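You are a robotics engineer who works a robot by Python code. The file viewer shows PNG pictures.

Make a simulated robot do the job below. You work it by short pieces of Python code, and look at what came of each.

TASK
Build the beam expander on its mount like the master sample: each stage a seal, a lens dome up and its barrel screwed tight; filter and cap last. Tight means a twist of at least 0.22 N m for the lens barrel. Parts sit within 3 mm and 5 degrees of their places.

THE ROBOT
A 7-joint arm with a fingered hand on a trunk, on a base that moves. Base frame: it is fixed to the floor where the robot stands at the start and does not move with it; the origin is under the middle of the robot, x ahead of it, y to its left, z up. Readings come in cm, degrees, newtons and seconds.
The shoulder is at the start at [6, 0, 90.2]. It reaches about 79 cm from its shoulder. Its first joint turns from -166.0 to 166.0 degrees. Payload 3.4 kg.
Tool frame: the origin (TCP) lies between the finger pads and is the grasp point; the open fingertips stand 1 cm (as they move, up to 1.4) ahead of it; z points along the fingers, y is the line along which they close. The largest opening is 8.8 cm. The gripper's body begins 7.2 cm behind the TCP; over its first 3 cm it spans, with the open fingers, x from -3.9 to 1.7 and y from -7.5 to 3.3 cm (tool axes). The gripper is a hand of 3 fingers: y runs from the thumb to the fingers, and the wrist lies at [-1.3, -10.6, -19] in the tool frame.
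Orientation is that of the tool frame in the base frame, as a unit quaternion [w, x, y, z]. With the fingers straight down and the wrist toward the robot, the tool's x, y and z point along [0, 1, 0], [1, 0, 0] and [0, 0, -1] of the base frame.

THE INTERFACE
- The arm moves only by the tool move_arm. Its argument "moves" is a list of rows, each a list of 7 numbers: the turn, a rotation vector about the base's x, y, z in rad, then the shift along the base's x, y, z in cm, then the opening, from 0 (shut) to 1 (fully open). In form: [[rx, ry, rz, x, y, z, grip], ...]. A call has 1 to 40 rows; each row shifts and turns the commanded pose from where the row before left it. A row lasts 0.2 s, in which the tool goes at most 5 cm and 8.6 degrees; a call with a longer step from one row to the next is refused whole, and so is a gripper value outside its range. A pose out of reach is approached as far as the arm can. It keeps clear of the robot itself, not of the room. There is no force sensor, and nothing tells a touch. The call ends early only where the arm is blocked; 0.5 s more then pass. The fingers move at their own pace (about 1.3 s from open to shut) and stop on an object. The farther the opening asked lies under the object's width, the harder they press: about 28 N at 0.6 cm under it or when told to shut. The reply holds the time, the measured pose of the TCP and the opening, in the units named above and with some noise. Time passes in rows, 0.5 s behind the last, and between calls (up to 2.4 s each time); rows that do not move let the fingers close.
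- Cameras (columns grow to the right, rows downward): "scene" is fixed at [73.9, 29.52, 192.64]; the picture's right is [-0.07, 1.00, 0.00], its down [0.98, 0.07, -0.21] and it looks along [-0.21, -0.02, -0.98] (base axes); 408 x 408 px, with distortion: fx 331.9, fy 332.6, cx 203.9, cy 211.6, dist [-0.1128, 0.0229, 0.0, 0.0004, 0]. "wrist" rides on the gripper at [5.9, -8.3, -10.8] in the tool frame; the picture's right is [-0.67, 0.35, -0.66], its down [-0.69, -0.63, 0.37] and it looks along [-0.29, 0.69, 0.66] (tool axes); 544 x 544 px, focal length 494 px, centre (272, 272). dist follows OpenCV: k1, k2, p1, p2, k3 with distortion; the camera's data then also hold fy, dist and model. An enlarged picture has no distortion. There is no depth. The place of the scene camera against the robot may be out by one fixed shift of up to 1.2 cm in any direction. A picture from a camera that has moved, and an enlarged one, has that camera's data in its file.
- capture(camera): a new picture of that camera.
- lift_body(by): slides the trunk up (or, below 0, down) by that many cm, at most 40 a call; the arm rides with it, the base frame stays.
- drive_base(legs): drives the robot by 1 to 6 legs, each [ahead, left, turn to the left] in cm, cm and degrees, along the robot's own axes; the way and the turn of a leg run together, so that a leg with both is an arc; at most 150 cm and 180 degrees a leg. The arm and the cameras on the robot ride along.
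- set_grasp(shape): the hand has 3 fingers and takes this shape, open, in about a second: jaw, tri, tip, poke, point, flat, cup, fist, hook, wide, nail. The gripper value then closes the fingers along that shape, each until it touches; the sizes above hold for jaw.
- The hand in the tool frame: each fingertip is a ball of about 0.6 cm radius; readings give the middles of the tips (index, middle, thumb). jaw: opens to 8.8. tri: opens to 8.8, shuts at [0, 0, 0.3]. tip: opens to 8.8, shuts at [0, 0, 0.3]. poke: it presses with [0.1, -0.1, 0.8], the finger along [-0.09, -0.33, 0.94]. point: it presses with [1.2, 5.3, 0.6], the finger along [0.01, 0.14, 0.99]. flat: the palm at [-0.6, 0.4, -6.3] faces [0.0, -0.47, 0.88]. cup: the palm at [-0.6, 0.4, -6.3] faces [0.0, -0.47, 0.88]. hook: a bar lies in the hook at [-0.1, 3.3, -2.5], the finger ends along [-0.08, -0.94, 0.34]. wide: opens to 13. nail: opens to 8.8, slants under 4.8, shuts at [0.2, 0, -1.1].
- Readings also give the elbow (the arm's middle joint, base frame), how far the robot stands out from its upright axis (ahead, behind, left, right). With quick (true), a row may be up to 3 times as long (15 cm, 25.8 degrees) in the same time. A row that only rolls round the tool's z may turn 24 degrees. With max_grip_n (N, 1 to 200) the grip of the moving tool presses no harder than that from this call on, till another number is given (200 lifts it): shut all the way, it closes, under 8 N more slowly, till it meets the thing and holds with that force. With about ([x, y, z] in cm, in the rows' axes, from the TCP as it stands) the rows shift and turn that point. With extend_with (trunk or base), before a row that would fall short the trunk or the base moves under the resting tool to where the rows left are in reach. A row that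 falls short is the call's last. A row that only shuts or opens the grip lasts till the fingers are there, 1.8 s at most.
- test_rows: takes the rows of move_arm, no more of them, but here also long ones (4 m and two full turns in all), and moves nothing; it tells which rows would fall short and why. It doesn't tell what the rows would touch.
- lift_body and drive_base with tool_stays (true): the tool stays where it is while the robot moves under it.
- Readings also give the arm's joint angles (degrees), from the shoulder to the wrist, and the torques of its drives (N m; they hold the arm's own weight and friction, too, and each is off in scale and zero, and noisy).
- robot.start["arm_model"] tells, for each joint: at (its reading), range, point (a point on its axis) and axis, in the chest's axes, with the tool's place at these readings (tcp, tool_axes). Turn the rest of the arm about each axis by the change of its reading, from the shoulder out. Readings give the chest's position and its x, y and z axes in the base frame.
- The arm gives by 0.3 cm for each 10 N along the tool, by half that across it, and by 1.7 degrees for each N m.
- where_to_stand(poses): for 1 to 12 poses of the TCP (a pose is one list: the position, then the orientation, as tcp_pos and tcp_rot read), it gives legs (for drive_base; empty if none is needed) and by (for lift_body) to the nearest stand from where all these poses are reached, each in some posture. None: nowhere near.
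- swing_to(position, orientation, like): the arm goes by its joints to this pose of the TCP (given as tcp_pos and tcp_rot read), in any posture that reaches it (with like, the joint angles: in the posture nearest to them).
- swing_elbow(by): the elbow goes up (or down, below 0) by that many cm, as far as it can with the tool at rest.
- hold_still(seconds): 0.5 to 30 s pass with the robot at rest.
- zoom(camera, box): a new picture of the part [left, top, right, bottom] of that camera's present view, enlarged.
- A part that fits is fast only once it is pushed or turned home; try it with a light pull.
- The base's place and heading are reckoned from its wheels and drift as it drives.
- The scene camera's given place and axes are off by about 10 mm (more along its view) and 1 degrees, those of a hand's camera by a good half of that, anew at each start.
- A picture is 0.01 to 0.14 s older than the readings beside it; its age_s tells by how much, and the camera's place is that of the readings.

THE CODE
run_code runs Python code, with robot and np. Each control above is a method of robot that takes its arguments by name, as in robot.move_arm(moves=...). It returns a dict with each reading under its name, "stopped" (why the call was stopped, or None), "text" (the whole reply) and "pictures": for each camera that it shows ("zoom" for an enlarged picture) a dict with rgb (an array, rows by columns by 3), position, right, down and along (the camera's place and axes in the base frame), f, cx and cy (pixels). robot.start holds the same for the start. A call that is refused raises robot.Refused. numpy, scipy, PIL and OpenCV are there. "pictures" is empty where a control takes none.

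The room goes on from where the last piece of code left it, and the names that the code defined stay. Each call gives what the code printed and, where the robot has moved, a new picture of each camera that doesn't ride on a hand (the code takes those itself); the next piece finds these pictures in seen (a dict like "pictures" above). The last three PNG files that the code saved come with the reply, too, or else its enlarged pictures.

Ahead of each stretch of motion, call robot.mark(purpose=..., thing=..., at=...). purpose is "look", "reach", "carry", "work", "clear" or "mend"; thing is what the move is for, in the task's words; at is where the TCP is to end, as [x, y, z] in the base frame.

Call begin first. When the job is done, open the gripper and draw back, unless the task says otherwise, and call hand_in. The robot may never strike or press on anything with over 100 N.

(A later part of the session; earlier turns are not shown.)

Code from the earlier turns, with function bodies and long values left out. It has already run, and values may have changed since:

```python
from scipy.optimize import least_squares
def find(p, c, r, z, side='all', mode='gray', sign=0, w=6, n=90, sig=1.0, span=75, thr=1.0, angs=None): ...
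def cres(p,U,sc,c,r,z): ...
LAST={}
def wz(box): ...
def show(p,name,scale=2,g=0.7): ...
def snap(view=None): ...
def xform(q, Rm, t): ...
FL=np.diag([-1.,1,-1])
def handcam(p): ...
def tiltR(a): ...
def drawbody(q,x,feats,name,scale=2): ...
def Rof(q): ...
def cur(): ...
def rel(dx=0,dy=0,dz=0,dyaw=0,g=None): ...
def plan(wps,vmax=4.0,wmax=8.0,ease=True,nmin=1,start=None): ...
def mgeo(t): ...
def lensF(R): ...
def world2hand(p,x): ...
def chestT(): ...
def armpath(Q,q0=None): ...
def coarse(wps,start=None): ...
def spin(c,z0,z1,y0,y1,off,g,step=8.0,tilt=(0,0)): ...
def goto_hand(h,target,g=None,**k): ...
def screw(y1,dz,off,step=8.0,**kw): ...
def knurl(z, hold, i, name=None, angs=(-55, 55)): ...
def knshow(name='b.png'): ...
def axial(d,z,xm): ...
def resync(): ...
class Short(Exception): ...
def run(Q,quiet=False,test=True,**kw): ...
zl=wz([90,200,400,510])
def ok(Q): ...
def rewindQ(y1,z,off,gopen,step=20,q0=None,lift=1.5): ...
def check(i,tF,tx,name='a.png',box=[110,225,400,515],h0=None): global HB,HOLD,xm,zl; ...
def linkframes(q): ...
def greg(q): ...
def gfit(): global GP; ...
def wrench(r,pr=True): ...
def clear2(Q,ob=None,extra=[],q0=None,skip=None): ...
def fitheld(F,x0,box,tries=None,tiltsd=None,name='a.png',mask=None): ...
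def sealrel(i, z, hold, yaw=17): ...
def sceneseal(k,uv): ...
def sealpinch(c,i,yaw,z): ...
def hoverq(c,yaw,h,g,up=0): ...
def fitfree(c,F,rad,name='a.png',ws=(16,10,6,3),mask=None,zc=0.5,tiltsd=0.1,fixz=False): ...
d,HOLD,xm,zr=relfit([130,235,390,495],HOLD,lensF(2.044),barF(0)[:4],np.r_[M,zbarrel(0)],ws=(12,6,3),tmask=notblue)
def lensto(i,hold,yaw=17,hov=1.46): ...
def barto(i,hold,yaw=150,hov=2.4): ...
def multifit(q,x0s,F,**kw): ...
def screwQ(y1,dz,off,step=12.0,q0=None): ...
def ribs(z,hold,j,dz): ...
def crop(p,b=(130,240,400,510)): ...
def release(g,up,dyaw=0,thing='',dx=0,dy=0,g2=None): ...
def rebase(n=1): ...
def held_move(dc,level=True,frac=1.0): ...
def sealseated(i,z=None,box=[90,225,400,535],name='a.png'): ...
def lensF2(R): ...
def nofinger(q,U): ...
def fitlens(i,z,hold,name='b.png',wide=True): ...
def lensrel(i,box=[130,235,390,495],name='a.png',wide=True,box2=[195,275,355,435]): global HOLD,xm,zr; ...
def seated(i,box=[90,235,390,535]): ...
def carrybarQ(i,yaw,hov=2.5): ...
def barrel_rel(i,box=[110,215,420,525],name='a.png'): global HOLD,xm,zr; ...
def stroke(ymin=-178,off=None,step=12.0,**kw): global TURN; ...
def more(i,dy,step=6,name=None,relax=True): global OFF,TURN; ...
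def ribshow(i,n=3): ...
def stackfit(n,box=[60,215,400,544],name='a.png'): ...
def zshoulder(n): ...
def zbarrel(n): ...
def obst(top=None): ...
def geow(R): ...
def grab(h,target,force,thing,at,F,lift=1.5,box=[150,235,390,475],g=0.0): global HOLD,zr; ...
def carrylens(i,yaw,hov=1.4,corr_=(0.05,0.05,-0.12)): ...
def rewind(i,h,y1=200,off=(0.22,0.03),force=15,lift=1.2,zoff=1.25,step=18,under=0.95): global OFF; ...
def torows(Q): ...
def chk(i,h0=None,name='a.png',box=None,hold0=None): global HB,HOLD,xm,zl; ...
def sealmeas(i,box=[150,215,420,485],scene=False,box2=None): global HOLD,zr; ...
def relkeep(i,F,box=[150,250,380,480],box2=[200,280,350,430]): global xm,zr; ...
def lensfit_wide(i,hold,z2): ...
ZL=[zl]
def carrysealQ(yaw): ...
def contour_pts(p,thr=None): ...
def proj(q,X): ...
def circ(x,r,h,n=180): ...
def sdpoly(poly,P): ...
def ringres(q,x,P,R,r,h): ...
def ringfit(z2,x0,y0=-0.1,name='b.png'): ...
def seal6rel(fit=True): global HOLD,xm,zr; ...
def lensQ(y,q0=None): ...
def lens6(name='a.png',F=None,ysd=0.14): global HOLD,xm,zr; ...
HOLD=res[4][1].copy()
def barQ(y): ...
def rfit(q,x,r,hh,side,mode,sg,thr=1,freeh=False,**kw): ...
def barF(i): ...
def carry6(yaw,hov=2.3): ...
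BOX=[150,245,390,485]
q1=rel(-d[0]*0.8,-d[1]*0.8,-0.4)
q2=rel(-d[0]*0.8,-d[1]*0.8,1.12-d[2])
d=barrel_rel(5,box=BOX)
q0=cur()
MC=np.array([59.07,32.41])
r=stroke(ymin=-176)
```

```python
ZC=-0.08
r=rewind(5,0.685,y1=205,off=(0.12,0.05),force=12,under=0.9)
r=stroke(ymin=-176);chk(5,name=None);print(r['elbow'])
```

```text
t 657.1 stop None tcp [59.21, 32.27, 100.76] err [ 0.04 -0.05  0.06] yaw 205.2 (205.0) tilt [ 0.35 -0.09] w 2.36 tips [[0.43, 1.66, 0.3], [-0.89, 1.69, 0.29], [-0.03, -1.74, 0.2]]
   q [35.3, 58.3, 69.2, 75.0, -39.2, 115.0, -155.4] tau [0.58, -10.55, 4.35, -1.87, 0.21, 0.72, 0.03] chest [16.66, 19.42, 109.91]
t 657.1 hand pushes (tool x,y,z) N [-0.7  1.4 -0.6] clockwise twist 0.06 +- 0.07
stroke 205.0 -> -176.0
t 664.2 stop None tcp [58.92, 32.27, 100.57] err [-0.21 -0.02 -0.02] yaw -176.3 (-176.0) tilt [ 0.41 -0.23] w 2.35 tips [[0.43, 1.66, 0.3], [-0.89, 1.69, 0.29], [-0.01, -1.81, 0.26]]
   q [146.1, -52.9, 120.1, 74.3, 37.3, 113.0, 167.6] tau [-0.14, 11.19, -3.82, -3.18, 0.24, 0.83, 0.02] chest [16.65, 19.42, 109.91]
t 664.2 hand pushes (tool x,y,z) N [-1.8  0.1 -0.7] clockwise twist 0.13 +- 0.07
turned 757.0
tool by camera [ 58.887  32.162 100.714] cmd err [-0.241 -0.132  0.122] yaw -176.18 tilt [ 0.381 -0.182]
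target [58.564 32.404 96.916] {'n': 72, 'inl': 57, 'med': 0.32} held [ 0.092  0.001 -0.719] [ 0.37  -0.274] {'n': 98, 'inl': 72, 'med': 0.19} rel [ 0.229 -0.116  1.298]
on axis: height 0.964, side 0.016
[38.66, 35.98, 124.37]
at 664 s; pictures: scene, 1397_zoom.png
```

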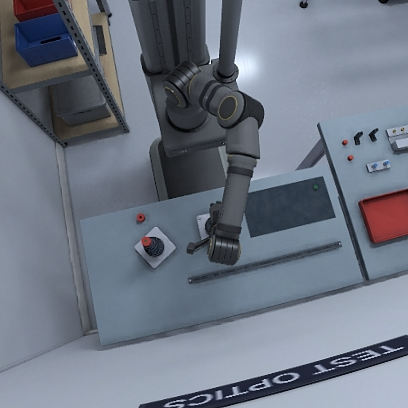

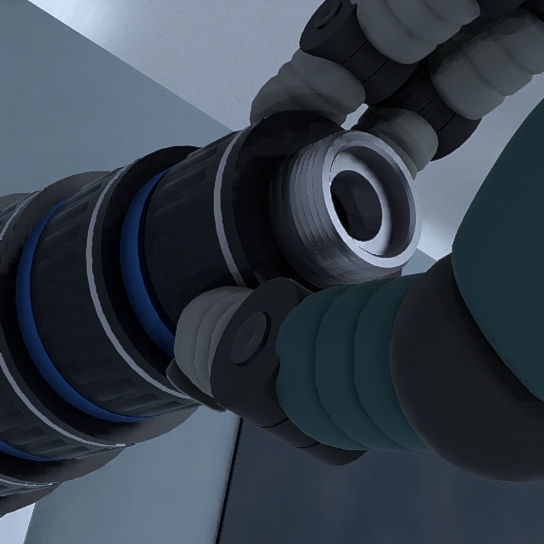

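```python
HOLD=np.r_[0.08,0.05,-1.28,0,0];chk(5,0.57)
```

```text
tool by camera [ 58.887  32.162 100.714] cmd err [-0.241 -0.132  0.122] yaw -176.18 tilt [ 0.381 -0.182]
target [58.779 32.289 97.041] {'n': 119, 'inl': 114, 'med': 0.23} held [ 0.104  0.038 -1.333] [0.325 0.353] {'n': 167, 'inl': 157, 'med': 0.19} rel [-0.019  0.007  0.559]
on axis: height 0.586, side 0.003
at 664 s; pictures: a.png
```

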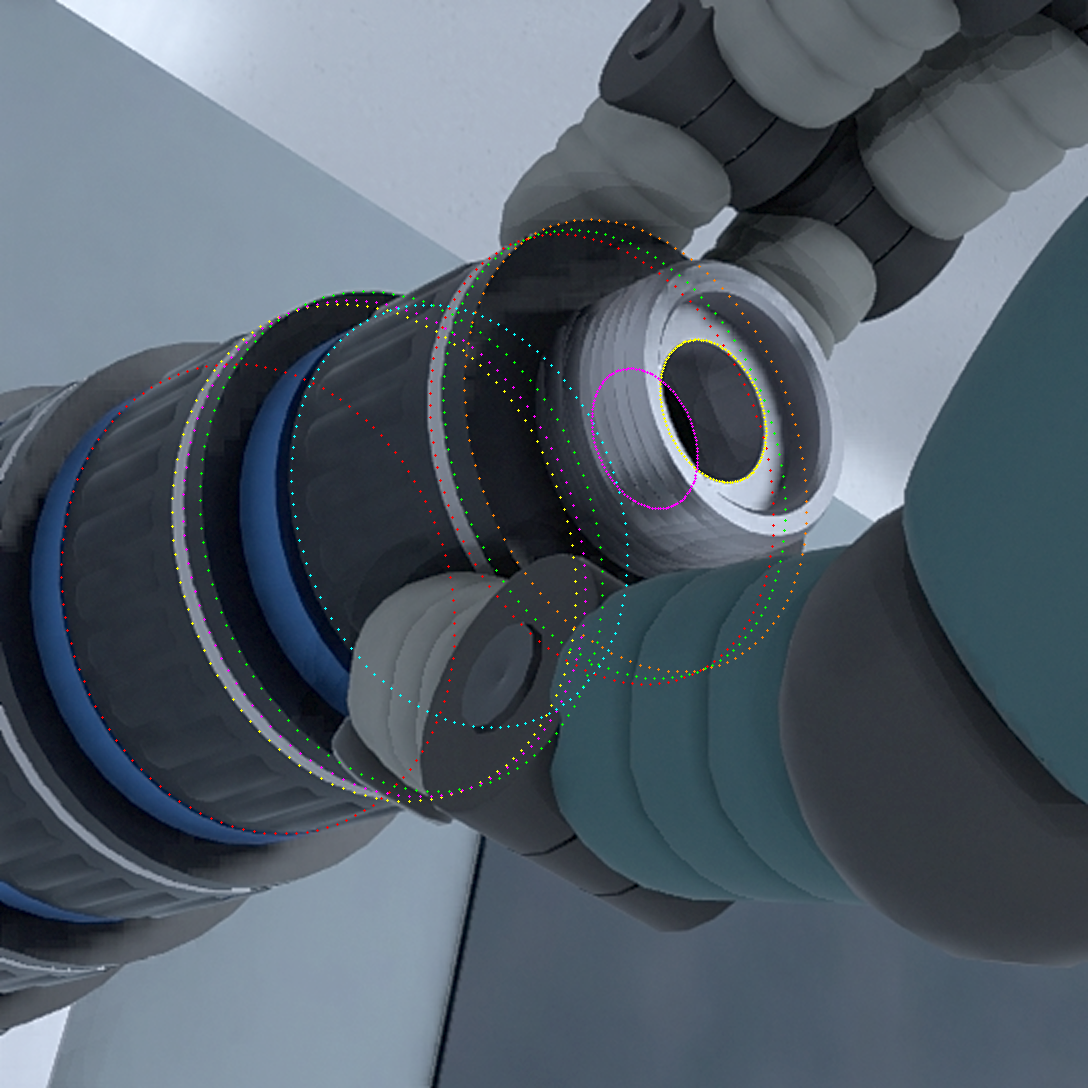

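```python
ZC=-0.15
r=rewind(5,0.58,y1=205,off=(0.10,0.05),force=12,under=0.9)
r=stroke(ymin=-176);HOLD=np.r_[0.1,0.04,-1.25,0,0];chk(5,0.48,name=None);print(r['elbow'])
```

```text
t 672.3 stop None tcp [59.1, 32.07, 100.62] err [-0.06 -0.27  0.09] yaw 205.2 (205.0) tilt [ 0.35 -0.09] w 2.28 tips [[0.43, 1.66, 0.3], [-0.89, 1.69, 0.29], [-0.01, -1.81, 0.26]]
   q [35.6, 58.9, 69.9, 75.1, -39.8, 115.1, -155.0] tau [0.18, -10.45, 4.59, -2.17, 0.28, 0.75, -0.07] chest [16.67, 19.41, 109.9]
t 672.3 hand pushes (tool x,y,z) N [-1.   0.8 -1.2] clockwise twist -0.04 +- 0.07
stroke 205.0 -> -176.0
t 679.3 stop None tcp [58.93, 32.09, 100.39] err [-0.2  -0.22 -0.03] yaw -176.5 (-176.0) tilt [ 0.41 -0.23] w 2.2 tips [[0.44, 1.65, 0.29], [-0.89, 1.69, 0.29], [-0.02, -1.78, 0.22]]
   q [146.4, -52.9, 120.6, 74.5, 37.2, 112.5, 167.8] tau [0.28, 9.18, -2.92, -2.27, 0.22, 0.28, -0.04] chest [16.74, 19.37, 109.89]
t 679.3 hand pushes (tool x,y,z) N [-0.8  0.4  5.2] clockwise twist 0.08 +- 0.07
turned 1138.0
tool by camera [ 58.996  32.087 100.401] cmd err [-0.131 -0.227 -0.016] yaw -176.40 tilt [ 0.473 -0.285]
target [58.894 32.343 97.051] {'n': 109, 'inl': 104, 'med': 0.23} held [ 0.189 -0.033 -1.089] [-0.44  -0.285] {'n': 195, 'inl': 165, 'med': 0.25} rel [ 0.04  -0.034  0.48 ]
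on axis: height 0.413, side 0.008
[38.62, 35.74, 124.27]
at 679 s; pictures: scene, 1408_zoom.png
```

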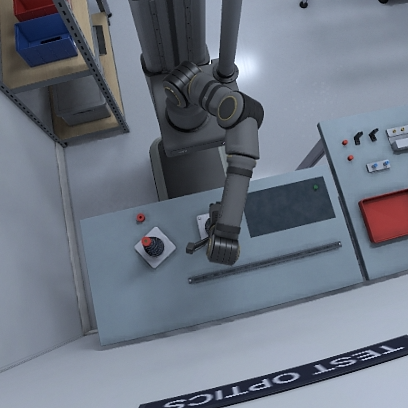

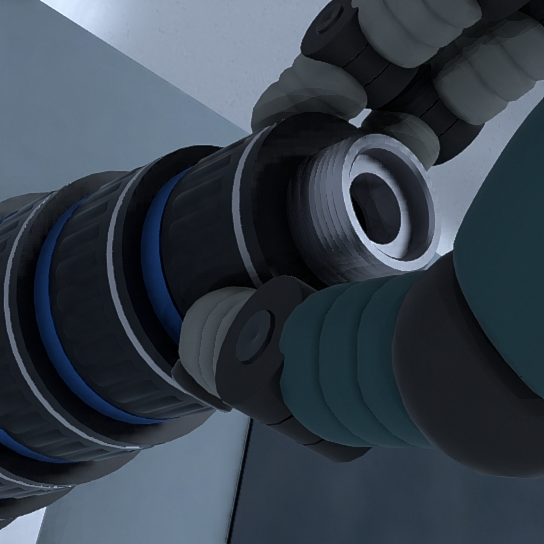

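```python
ZC=-0.15
r=rewind(5,0.48,y1=205,off=(0.10,0.02),force=30,under=1.4)
HOLD=np.r_[0.08,0.02,-1.2,0,0];chk(5,0.48,name=None)
```

```text
t 687.5 stop None tcp [59.09, 32.17, 100.37] err [-0.04 -0.16 -0.06] yaw 205.1 (205.0) tilt [0.38 0.17] w 2.0 tips [[0.57, 1.54, 0.29], [-1.05, 1.49, 0.29], [-0.05, -1.72, 0.2]]
   q [36.1, 59.6, 70.8, 75.4, -40.4, 115.1, -154.5] tau [0.09, -10.45, 4.77, -2.17, 0.47, 0.51, -0.07] chest [16.58, 19.29, 109.96]
t 687.5 hand pushes (tool x,y,z) N [-1.7  0.4 -1. ] clockwise twist 0.05 +- 0.07
tool by camera [ 59.005  32.178 100.474] cmd err [-0.126 -0.15   0.048] yaw -155.00 tilt [0.277 0.131]
target [58.851 32.31  97.021] {'n': 118, 'inl': 115, 'med': 0.21} held [ 0.081 -0.089 -1.149] [-0.264 -0.709] {'n': 190, 'inl': 175, 'med': 0.27} rel [ 0.106 -0.018  0.525]
on axis: height 0.385, side 0.000
at 687 s; pictures: scene, 1414_zoom.png
```

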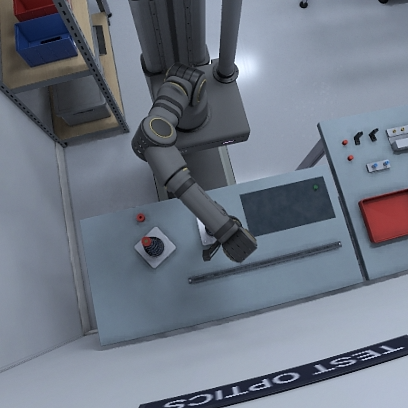

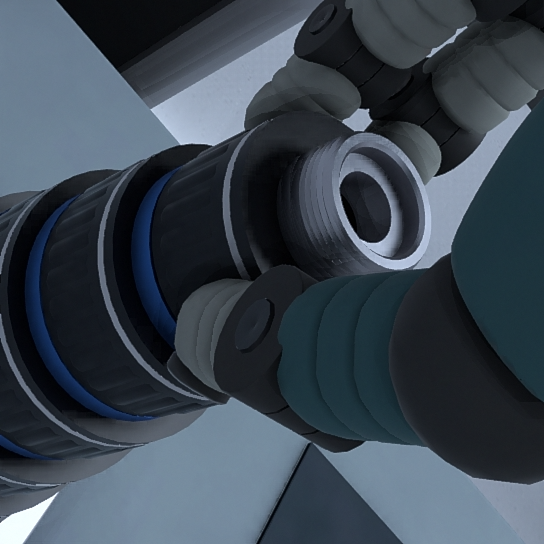

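```python
def gapfit(z,i,g0,x0=None,name='a.png',use=(1,2,3,4)):
    hq=handcam(z);out=[]
    x=HOLD.copy() if x0 is None else np.array(x0,float);g=g0
    Fa=[barF(i)[k] for k in use];Fb=barF(i-1)[:4]
    for w in (6,4,3):
        ql=xform(hq,tiltR(x[3:]),x[:3]);F=[]
        for fs,lo in ((Fa,0),(Fb,1)):
            for ft in fs:
                kw=ft[6] if len(ft)>6 else {}
                U,sc=find(ql,(0,0),ft[0],ft[1]-lo*(1.773+g),ft[2],ft[3],ft[4],w,n=50,thr=ft[5],**kw)
                if len(U):F.append((U,sc,ft[0],ft[1],lo))
        def f(v):
            ql=xform(hq,tiltR(v[3:5]),v[:3]);o=np.concatenate([cres(ql,U,sc,(0,0),r_,h_-lo*(1.773+v[5])) for U,sc,r_,h_,lo in F])
            return np.r_[np.sign(o)*np.sqrt(np.log1p((o/0.6)**2))*0.6,v[3:5]/np.radians(1)]
        s=least_squares(f,np.r_[x,g]);x=s.x[:5];g=s.x[5]
    print('gap %.3f'%g,x[:3],np.degrees(x[3:]),len(s.fun),(np.abs(s.fun)<0.7).sum())
    if name: drawbody(hq,x,[f_[:2] for f_ in barF(i)[:5]]+[(f_[0],f_[1]-1.773-g) for f_ in Fb],name)
    return g,x
g,x=gapfit(zl,5,0.48,np.r_[0.12,0.0,-1.22,0,0])
g,x=gapfit(zl,5,0.40,HOLD,name=None)
for z_ in ZL: gapfit(z_,4,0.4,np.r_[-0.1,0.03,-1.06,0,0],name=None)
```

```text
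gap 0.429 [ 0.123 -0.023 -1.204] [0.125 0.214] 297 285
gap 0.429 [ 0.123 -0.023 -1.204] [0.129 0.213] 297 285
gap 0.400 [-0.078  0.109 -1.066] [ 0.223 -0.141] 281 276
gap 0.393 [-0.108  0.067 -1.12 ] [ 0.297 -0.187] 293 286
gap 0.391 [-0.114  0.028 -1.101] [ 0.153 -0.273] 289 276
gap 0.390 [-0.085  0.004 -1.102] [ 0.113 -0.399] 284 269
gap 0.335 [-0.169 -0.102 -0.897] [-0.164  1.229] 124 52
at 687 s; pictures: a.png
```

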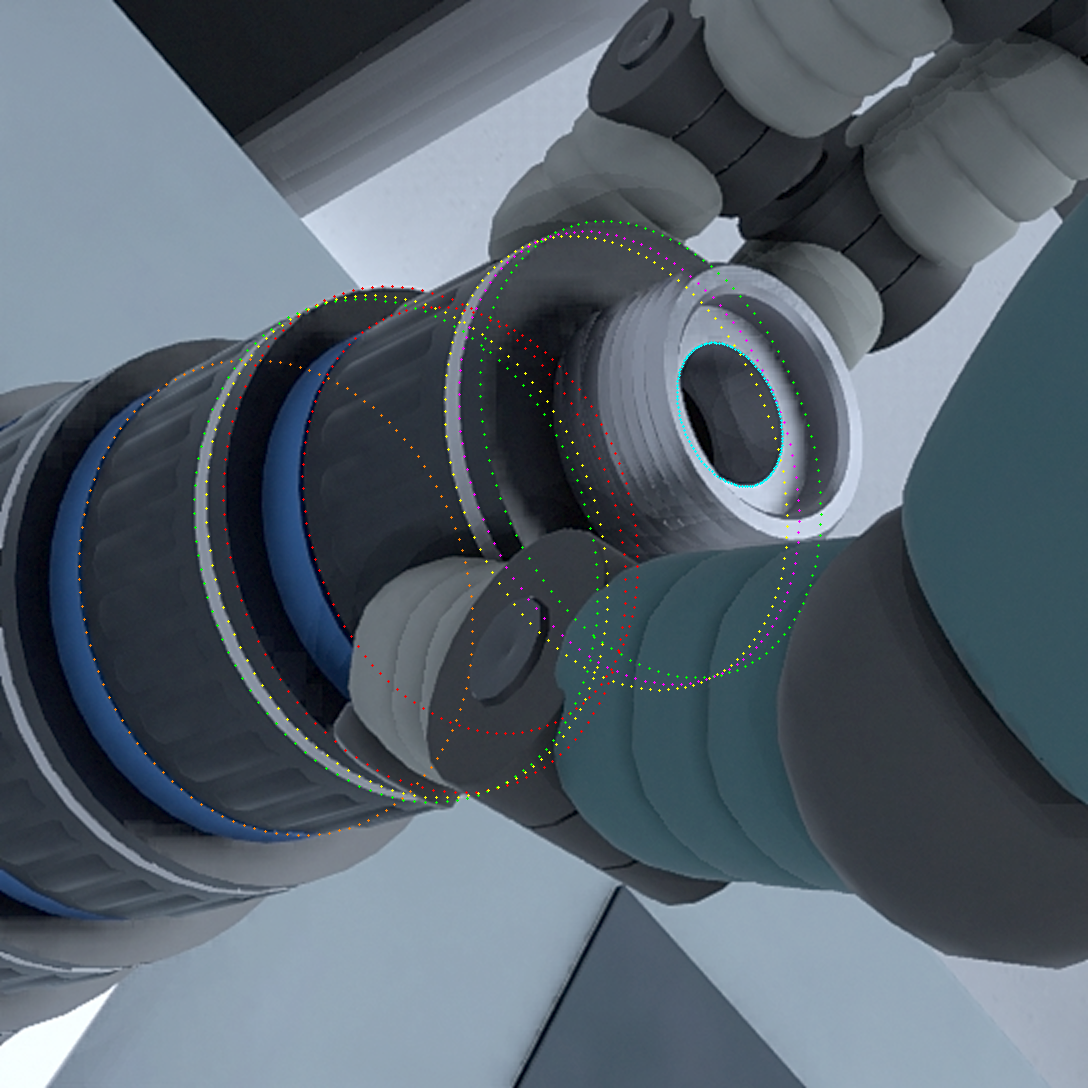

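```python
HOLD=x if False else np.r_[0.123,-0.023,-1.204,0,0];ZL=[zl];HB=0.42
tw=more(5,90,step=10,relax=False);g,x=gapfit(zl,5,0.41,name=None)
```

```text
t 689.9 stop None tcp [58.79, 32.14, 100.33] err [-0.2  -0.21 -0.07] yaw 115.1 (115.0) tilt [-0.15 -0.39] w 1.82 tips [[0.76, 1.42, 0.3], [-0.98, 1.59, 0.28], [-0.21, -1.7, 0.25]]
   q [64.7, 46.7, 70.9, 96.7, -7.6, 70.4, -94.4] tau [0.85, -7.91, 4.21, -3.7, 0.18, -0.36, -0.12] chest [16.58, 19.33, 109.92]
t 689.9 hand pushes (tool x,y,z) N [-2.4 -0.9 -0.3] clockwise twist -0.01 +- 0.09
turned 1228.0
tool by camera [ 58.824  32.37  100.284] cmd err [-0.164  0.02  -0.116] yaw 115.09 tilt [-0.069 -0.472]
target [59.018 32.559 96.867] {'n': 116, 'inl': 111, 'med': 0.24} held [ 0.219  0.008 -1.217] [-0.061 -0.152] {'n': 195, 'inl': 185, 'med': 0.24} rel [0.    0.001 0.418]
on axis: height 0.420, side 0.000
gap 0.405 [ 0.212 -0.006 -1.211] [ 0.1   -0.322] 295 288
at 690 s; pictures: scene, 1419_zoom.png
```

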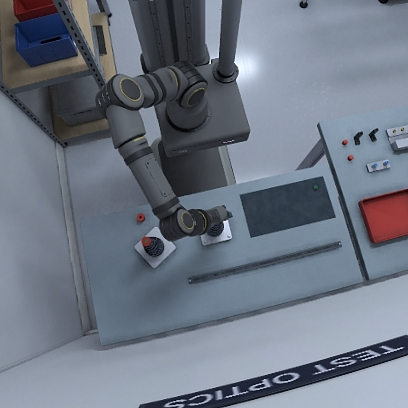

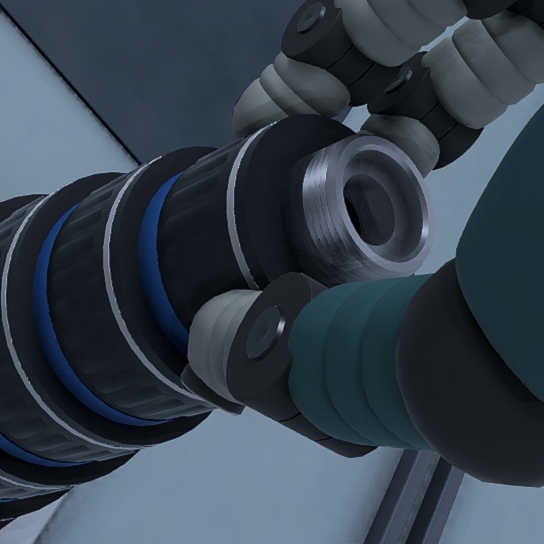

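```python
tw=more(5,45,step=9,relax=False);g,x=gapfit(zl,5,0.40,name=None);ribshow(5)
```

```text
t 691.4 stop None tcp [58.75, 32.28, 100.34] err [-0.22 -0.15 -0.05] yaw 69.9 (70.0) tilt [-0.17 -0.32] w 1.83 tips [[0.84, 1.38, 0.36], [-0.98, 1.59, 0.28], [0.02, -1.75, 0.2]]
   q [83.4, 27.9, 77.9, 118.5, 8.8, 38.3, -70.5] tau [1.64, -4.48, 2.13, -3.27, -0.05, 0.12, 0.01] chest [16.6, 19.37, 109.92]
t 691.4 hand pushes (tool x,y,z) N [ 0.5 -2.8 -0.5] clockwise twist 0.10 +- 0.09
turned 1273.0
tool by camera [ 58.7    32.383 100.427] cmd err [-0.269 -0.043  0.04 ] yaw 69.93 tilt [-0.185 -0.332]
target [58.951 32.427 97.017] {'n': 116, 'inl': 111, 'med': 0.25} held [ 0.177  0.041 -1.208] [-0.071 -0.22 ] {'n': 188, 'inl': 179, 'med': 0.24} rel [-0.003 -0.004  0.422]
on axis: height 0.416, side 0.002
gap 0.409 [ 0.176  0.042 -1.212] [ 0.37  -0.197] 290 279
at 691 s; pictures: scene, b.png
```

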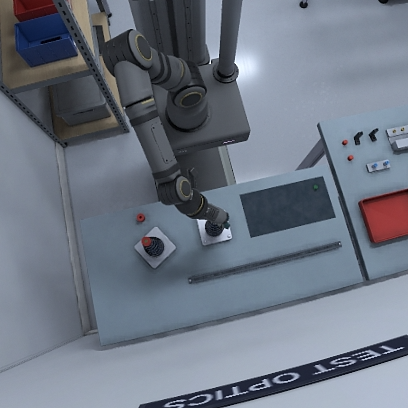

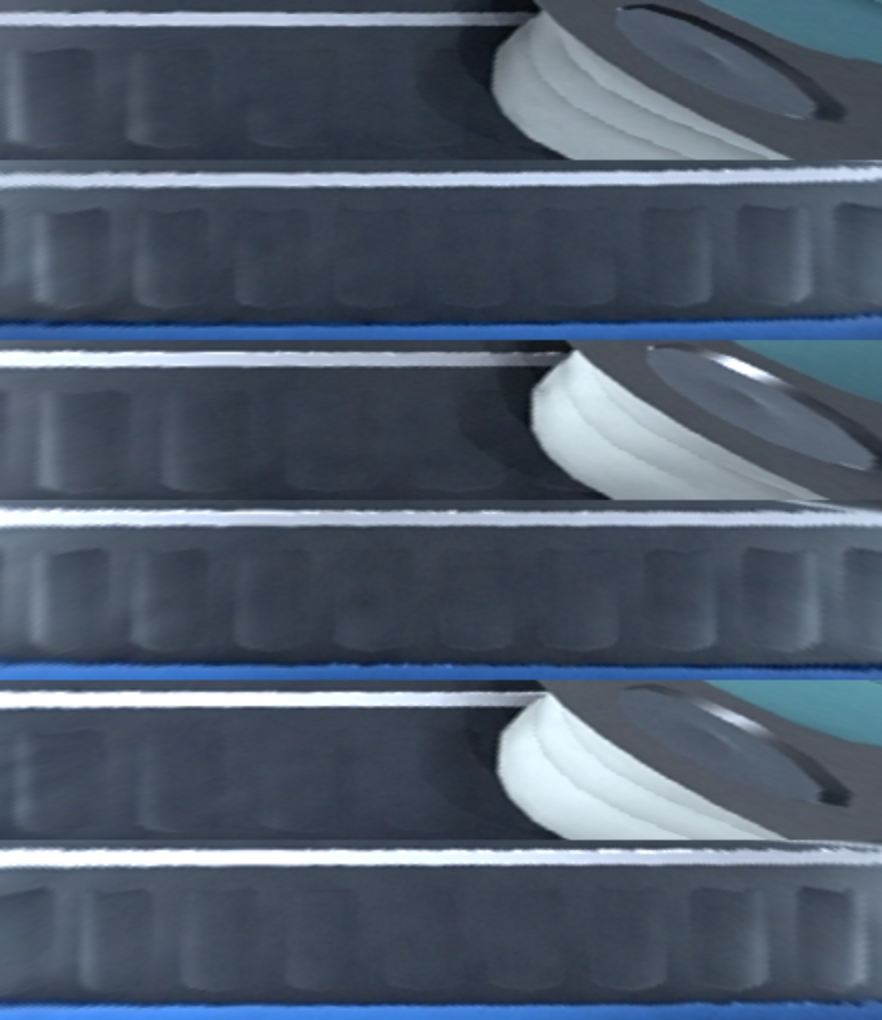

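```python
print(LAST['elbow'])
tw=more(5,40,step=8,relax=False);g,x=gapfit(zl,5,0.40,name=None);ribshow(5)
```

```text
[30.89, 10.56, 132.61]
t 693.0 stop None tcp [58.81, 32.47, 100.32] err [-0.19 -0.02 -0.06] yaw 29.7 (30.0) tilt [-0.1   0.06] w 1.85 tips [[0.84, 1.38, 0.36], [-0.98, 1.59, 0.28], [0.09, -1.75, 0.14]]
   q [120.6, 7.5, 115.8, 131.9, 17.8, 17.1, -35.2] tau [1.56, 2.1, -0.02, -3.87, -0.19, 0.02, 0.01] chest [16.72, 19.31, 110.07]
t 693.0 hand pushes (tool x,y,z) N [-1.1 -3.8 -1.8] clockwise twist 0.11 +- 0.11
turned 1313.0
tool by camera [ 58.859  32.413 100.334] cmd err [-0.144 -0.074 -0.042] yaw 29.83 tilt [-0.13   0.072]
target [59.078 32.351 96.911] {'n': 116, 'inl': 111, 'med': 0.25} held [ 0.124  0.075 -1.238] [-0.054 -0.19 ] {'n': 187, 'inl': 181, 'med': 0.24} rel [0.004 0.001 0.405]
on axis: height 0.410, side 0.001
gap 0.407 [ 0.125  0.077 -1.244] [ 0.193 -0.207] 290 283
at 693 s; pictures: scene, b.png
```

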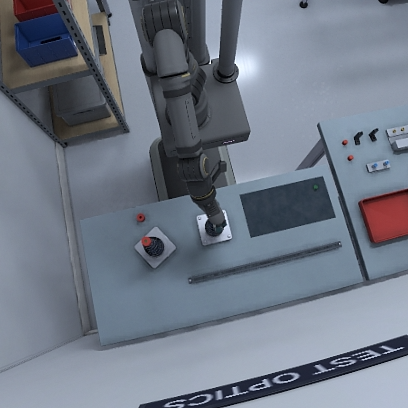

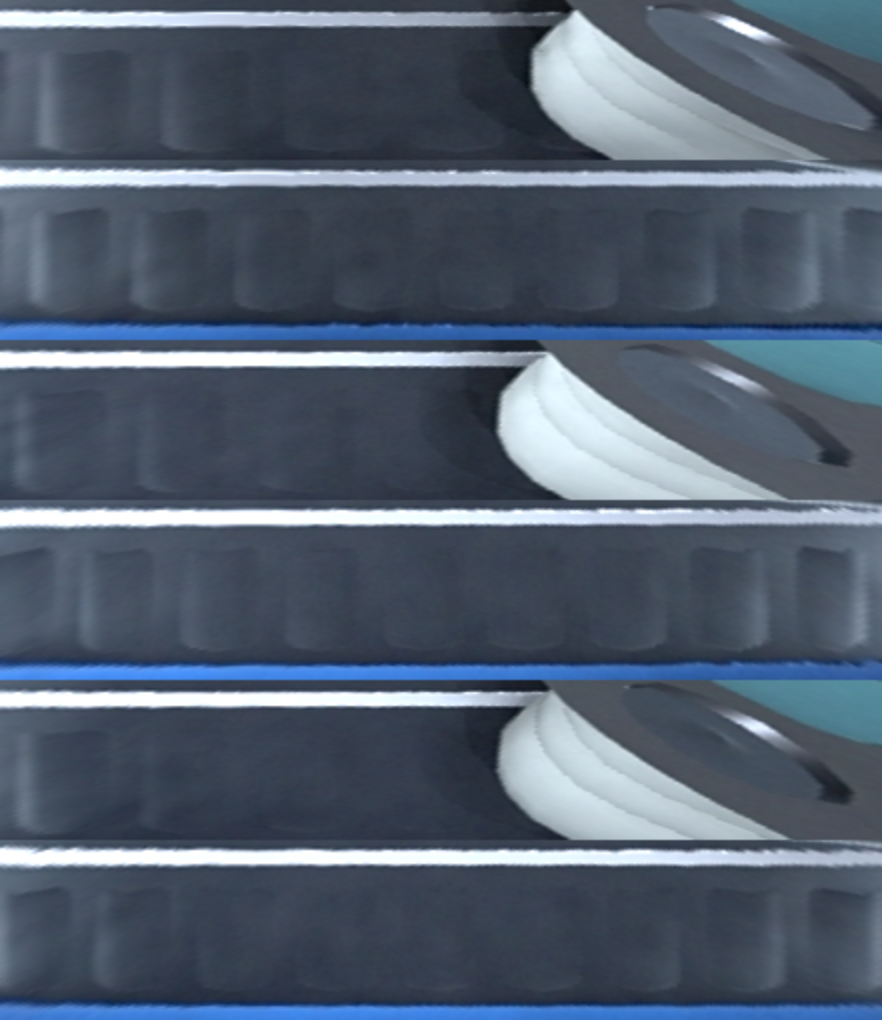

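```python
tw=more(5,60,step=8,relax=False);g,x=gapfit(zl,5,0.40,name=None);ribshow(5)
```

```text
t 695.3 stop None tcp [59.49, 32.94, 100.38] err [0.39 0.43 0.02] yaw -29.5 (-30.0) tilt [0.28 0.43] w 1.85 tips [[0.37, 1.12, 0.2], [-0.86, 1.67, 0.27], [0.44, -1.25, 0.1]]
   q [135.0, -2.9, 147.9, 125.6, -47.9, 41.4, 93.6] tau [3.03, 4.29, -3.57, 0.74, -0.08, 3.52, -0.37] chest [16.8, 19.65, 109.87]
t 695.3 hand pushes (tool x,y,z) N [-15.6  -5.   -2.4] clockwise twist 0.19 +- 0.09
turned 1373.0
tool by camera [ 59.415  32.928 100.299] cmd err [ 0.313  0.421 -0.06 ] yaw -29.46 tilt [0.346 0.412]
target [59.039 32.17  96.9  ] {'n': 128, 'inl': 126, 'med': 0.24} held [ 0.235  0.19  -1.631] [ 0.609 -0.661] {'n': 88, 'inl': 50, 'med': 0.61} rel [ 0.493  0.389 -0.014]
on axis: height -0.214, side 0.607
gap 0.332 [ 0.16   0.082 -1.542] [-0.386  0.939] 71 45
at 695 s; pictures: scene, b.png
```

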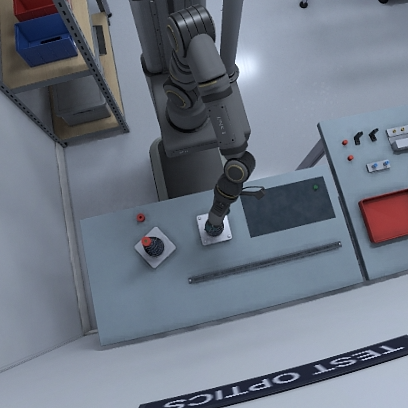

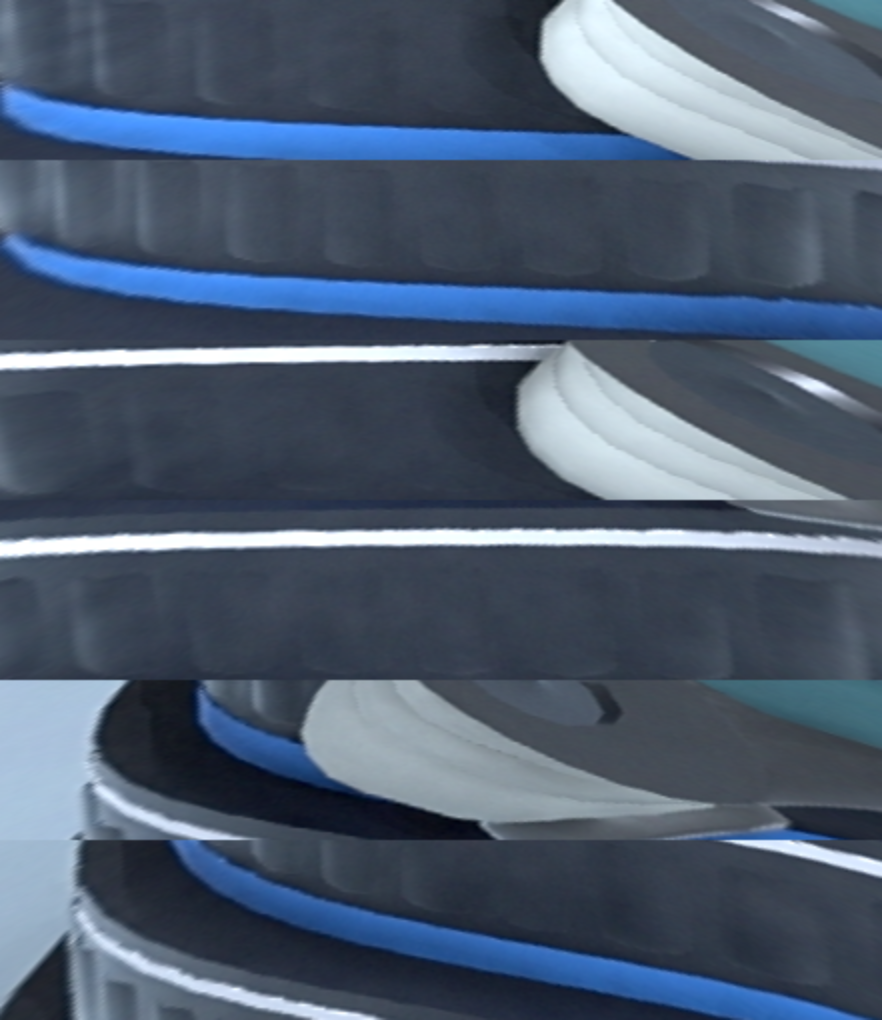

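```python
show(zl,'b.png',2,0.7)
x=world2hand(zl,np.r_[xm[:2],xm[2]+2.18,0,0]);print(x)
g,x=gapfit(zl,5,0.40,np.r_[x[:3],0,0])
```

```text
[ 0.812 -0.048 -1.205 -0.001 -0.009]
gap 0.398 [ 0.812 -0.053 -1.208] [ 0.203 -0.219] 262 250
at 695 s; pictures: b.png, a.png
```

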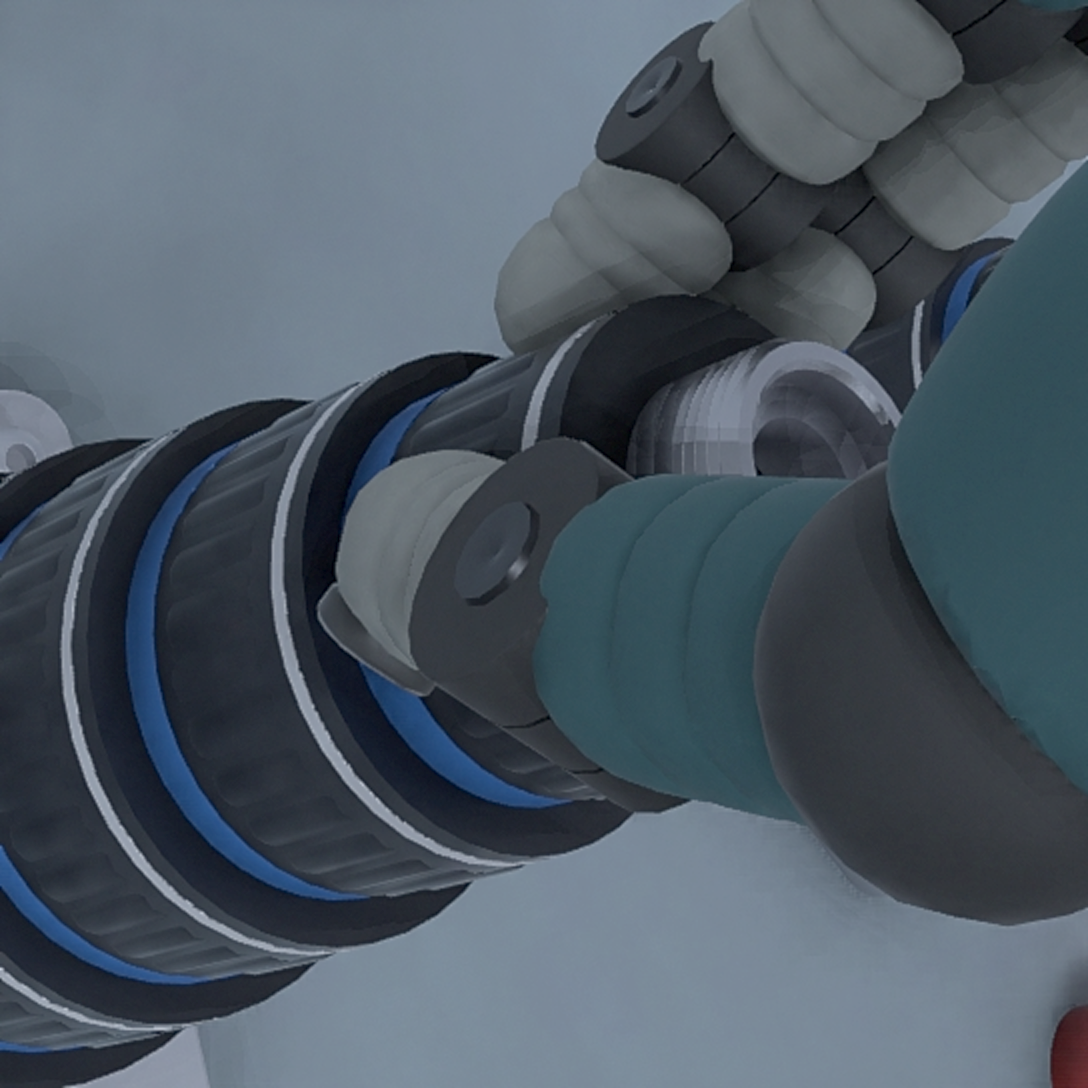

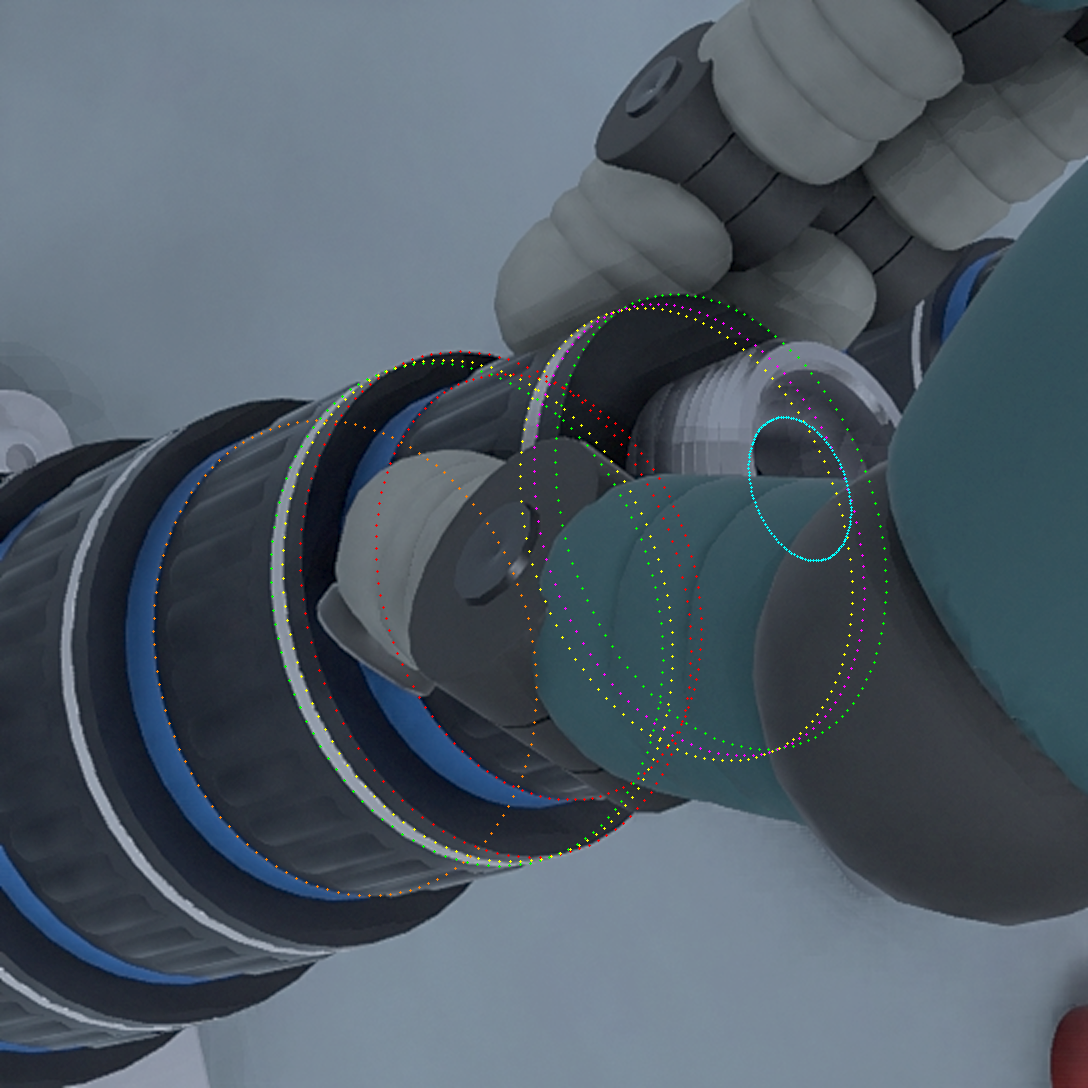

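```python
robot.mark(purpose='mend',thing='sixth lens barrel',at=[float(MC[0]),float(MC[1]),100.3])
OFF=np.array([0.0,0.04]);q0=cur();qo=q0.copy();qo[4]=0.44
q1=spin(MC,q0[2]-0.08,q0[2]-0.08,q0[3],q0[3],OFF,0.44)[0];print(q1-q0)
r=run(np.array([q0,qo,q1,q1]));wrench(r)
HOLD=np.r_[0.0,0.04,-1.15,0,0];snap();zl=wz(BOX);g,x=gapfit(zl,5,0.40)
```

```text
[-0.067 -0.077 -0.08   0.     0.284  0.     0.   ]
t 697.0 stop None tcp [58.81, 32.31, 100.23] err [-0.23 -0.12 -0.05] yaw -30.0 (-30.0) tilt [0.08 0.31] w 3.99 tips [[0.54, 2.56, 0.26], [-0.94, 2.63, 0.22], [0.02, -2.74, 0.17]]
   q [134.7, -2.4, 147.4, 126.4, -48.1, 41.8, 94.0] tau [-0.15, 5.83, -0.6, -3.97, -0.42, 0.16, 0.06] chest [16.58, 19.44, 109.93]
t 697.0 hand pushes (tool x,y,z) N [-0.4 -1.1 -1.3] clockwise twist 0.05 +- 0.09
tool by camera [ 58.848  32.296 100.434] cmd err [-0.188 -0.134  0.155] yaw -29.99 tilt [0.073 0.242]
gap 0.391 [-0.023  0.133 -1.171] [ 0.228 -0.368] 327 322
at 697 s; pictures: scene, a.png
```

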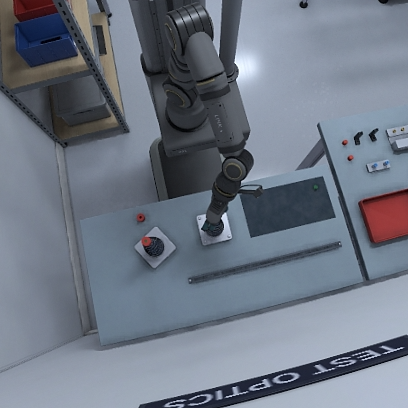

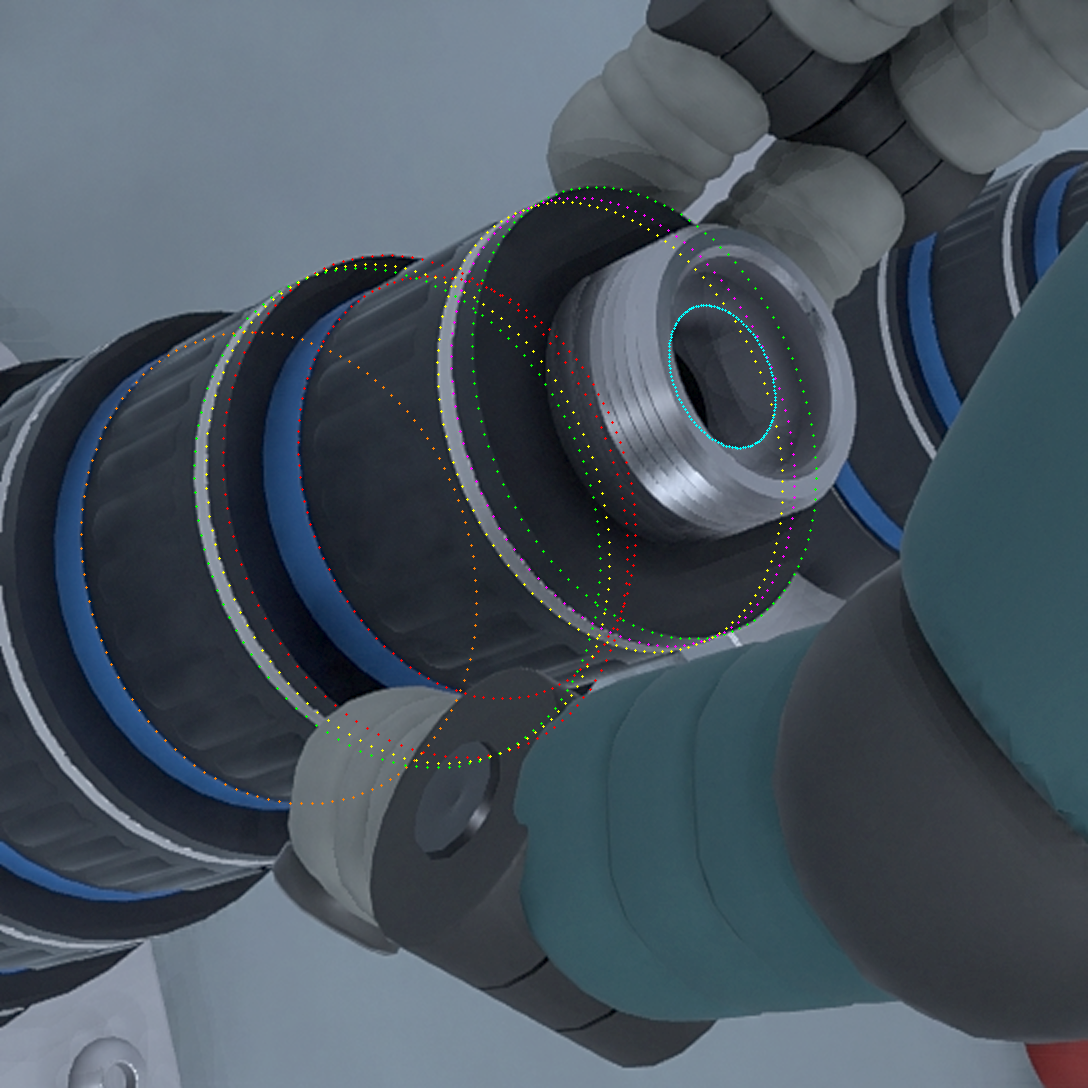

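```python
q0=cur();qc=q0.copy();qc[4]=(geow(1.45)-1.3)/8.8
robot.mark(purpose='work',thing='sixth lens barrel',at=[float(MC[0]),float(MC[1]),100.3])
r=run(np.array([q0,qc,qc,qc]),max_grip_n=28);wrench(r)
HOLD=x.copy();HB=0.4;snap();zl=wz(BOX);g,HOLD=gapfit(zl,5,0.39,name=None);ZL=[zl]
tw=more(5,28,step=7,relax=False);g,x=gapfit(zl,5,0.39,name=None);ribshow(5)
```

```text
t 698.6 stop None tcp [58.81, 32.3, 100.24] err [-0.23 -0.13 -0.04] yaw -30.0 (-30.0) tilt [0.08 0.31] w 2.18 tips [[0.68, 1.8, 0.31], [-0.88, 1.67, 0.31], [-0.01, -1.6, 0.14]]
   q [134.6, -2.3, 147.3, 126.4, -48.2, 41.9, 94.0] tau [0.49, 5.61, -0.55, -3.47, -0.4, 0.43, -0.04] chest [16.59, 19.45, 109.93]
t 698.6 hand pushes (tool x,y,z) N [-1.9 -1.3 -1. ] clockwise twist -0.01 +- 0.09
tool by camera [ 58.854  32.291 100.439] cmd err [-0.182 -0.139  0.161] yaw -30.00 tilt [0.106 0.218]
gap 0.396 [-0.019  0.133 -1.168] [ 0.164 -0.333] 288 281
t 700.0 stop None tcp [58.82, 32.27, 100.18] err [-0.23 -0.17 -0.09] yaw -58.0 (-58.0) tilt [0.19 0.17] w 1.94 tips [[0.46, 1.7, 0.31], [-1.0, 1.48, 0.25], [-0.49, -1.56, 0.11]]
   q [117.3, -16.8, 129.0, 115.0, -29.1, 56.0, 104.8] tau [-0.04, 5.81, -1.86, -2.93, -0.1, 0.71, 0.06] chest [16.61, 19.46, 109.92]
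t 700.0 hand pushes (tool x,y,z) N [-2.5 -1.3  0.1] clockwise twist 0.17 +- 0.09
turned 1401.0
tool by camera [ 58.896  32.255 100.328] cmd err [-0.153 -0.189  0.057] yaw -57.88 tilt [0.268 0.255]
target [59.031 32.144 97.04 ] {'n': 119, 'inl': 115, 'med': 0.23} held [-0.097  0.076 -1.108] [-0.213 -0.146] {'n': 220, 'inl': 213, 'med': 0.24} rel [0.005 0.003 0.403]
on axis: height 0.399, side 0.005
gap 0.393 [-0.094  0.074 -1.112] [ 0.228 -0.362] 318 309
at 700 s; pictures: scene, b.png
```

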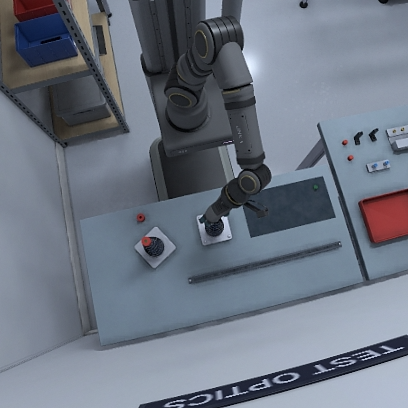

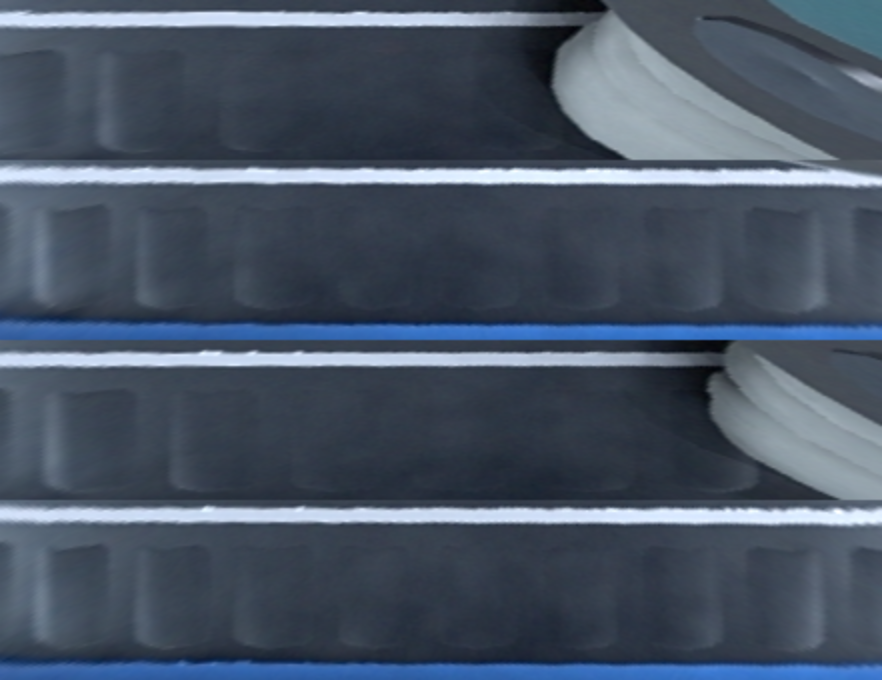

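```python
OFF=np.array([0.09,0.04])
tw=more(5,22,step=5.5,relax=False);g,x=gapfit(zl,5,0.39,name=None);ribshow(5)
```

```text
t 701.5 stop None tcp [58.77, 32.3, 100.19] err [-0.38 -0.17 -0.07] yaw -79.7 (-80.0) tilt [-0.02  0.23] w 1.99 tips [[0.47, 1.77, 0.26], [-0.86, 1.49, 0.21], [-0.3, -1.62, 0.13]]
   q [118.6, -29.7, 124.5, 104.1, -12.1, 68.2, 109.6] tau [1.35, 7.52, -3.44, -4.87, -0.61, -0.45, 0.31] chest [16.56, 19.28, 110.03]
t 701.5 hand pushes (tool x,y,z) N [4.5 0.7 0.5] clockwise twist 0.25 +- 0.09
turned 1423.0
tool by camera [ 58.715  32.184 100.299] cmd err [-0.436 -0.281  0.035] yaw -79.64 tilt [-0.133  0.348]
target [58.876 32.03  96.978] {'n': 121, 'inl': 116, 'med': 0.24} held [-0.189  0.085 -1.123] [-0.187  0.184] {'n': 214, 'inl': 211, 'med': 0.23} rel [0.011 0.014 0.42 ]
on axis: height 0.398, side 0.005
gap 0.393 [-0.184  0.087 -1.129] [ 0.459 -0.187] 314 301
at 702 s; pictures: scene, b.png
```

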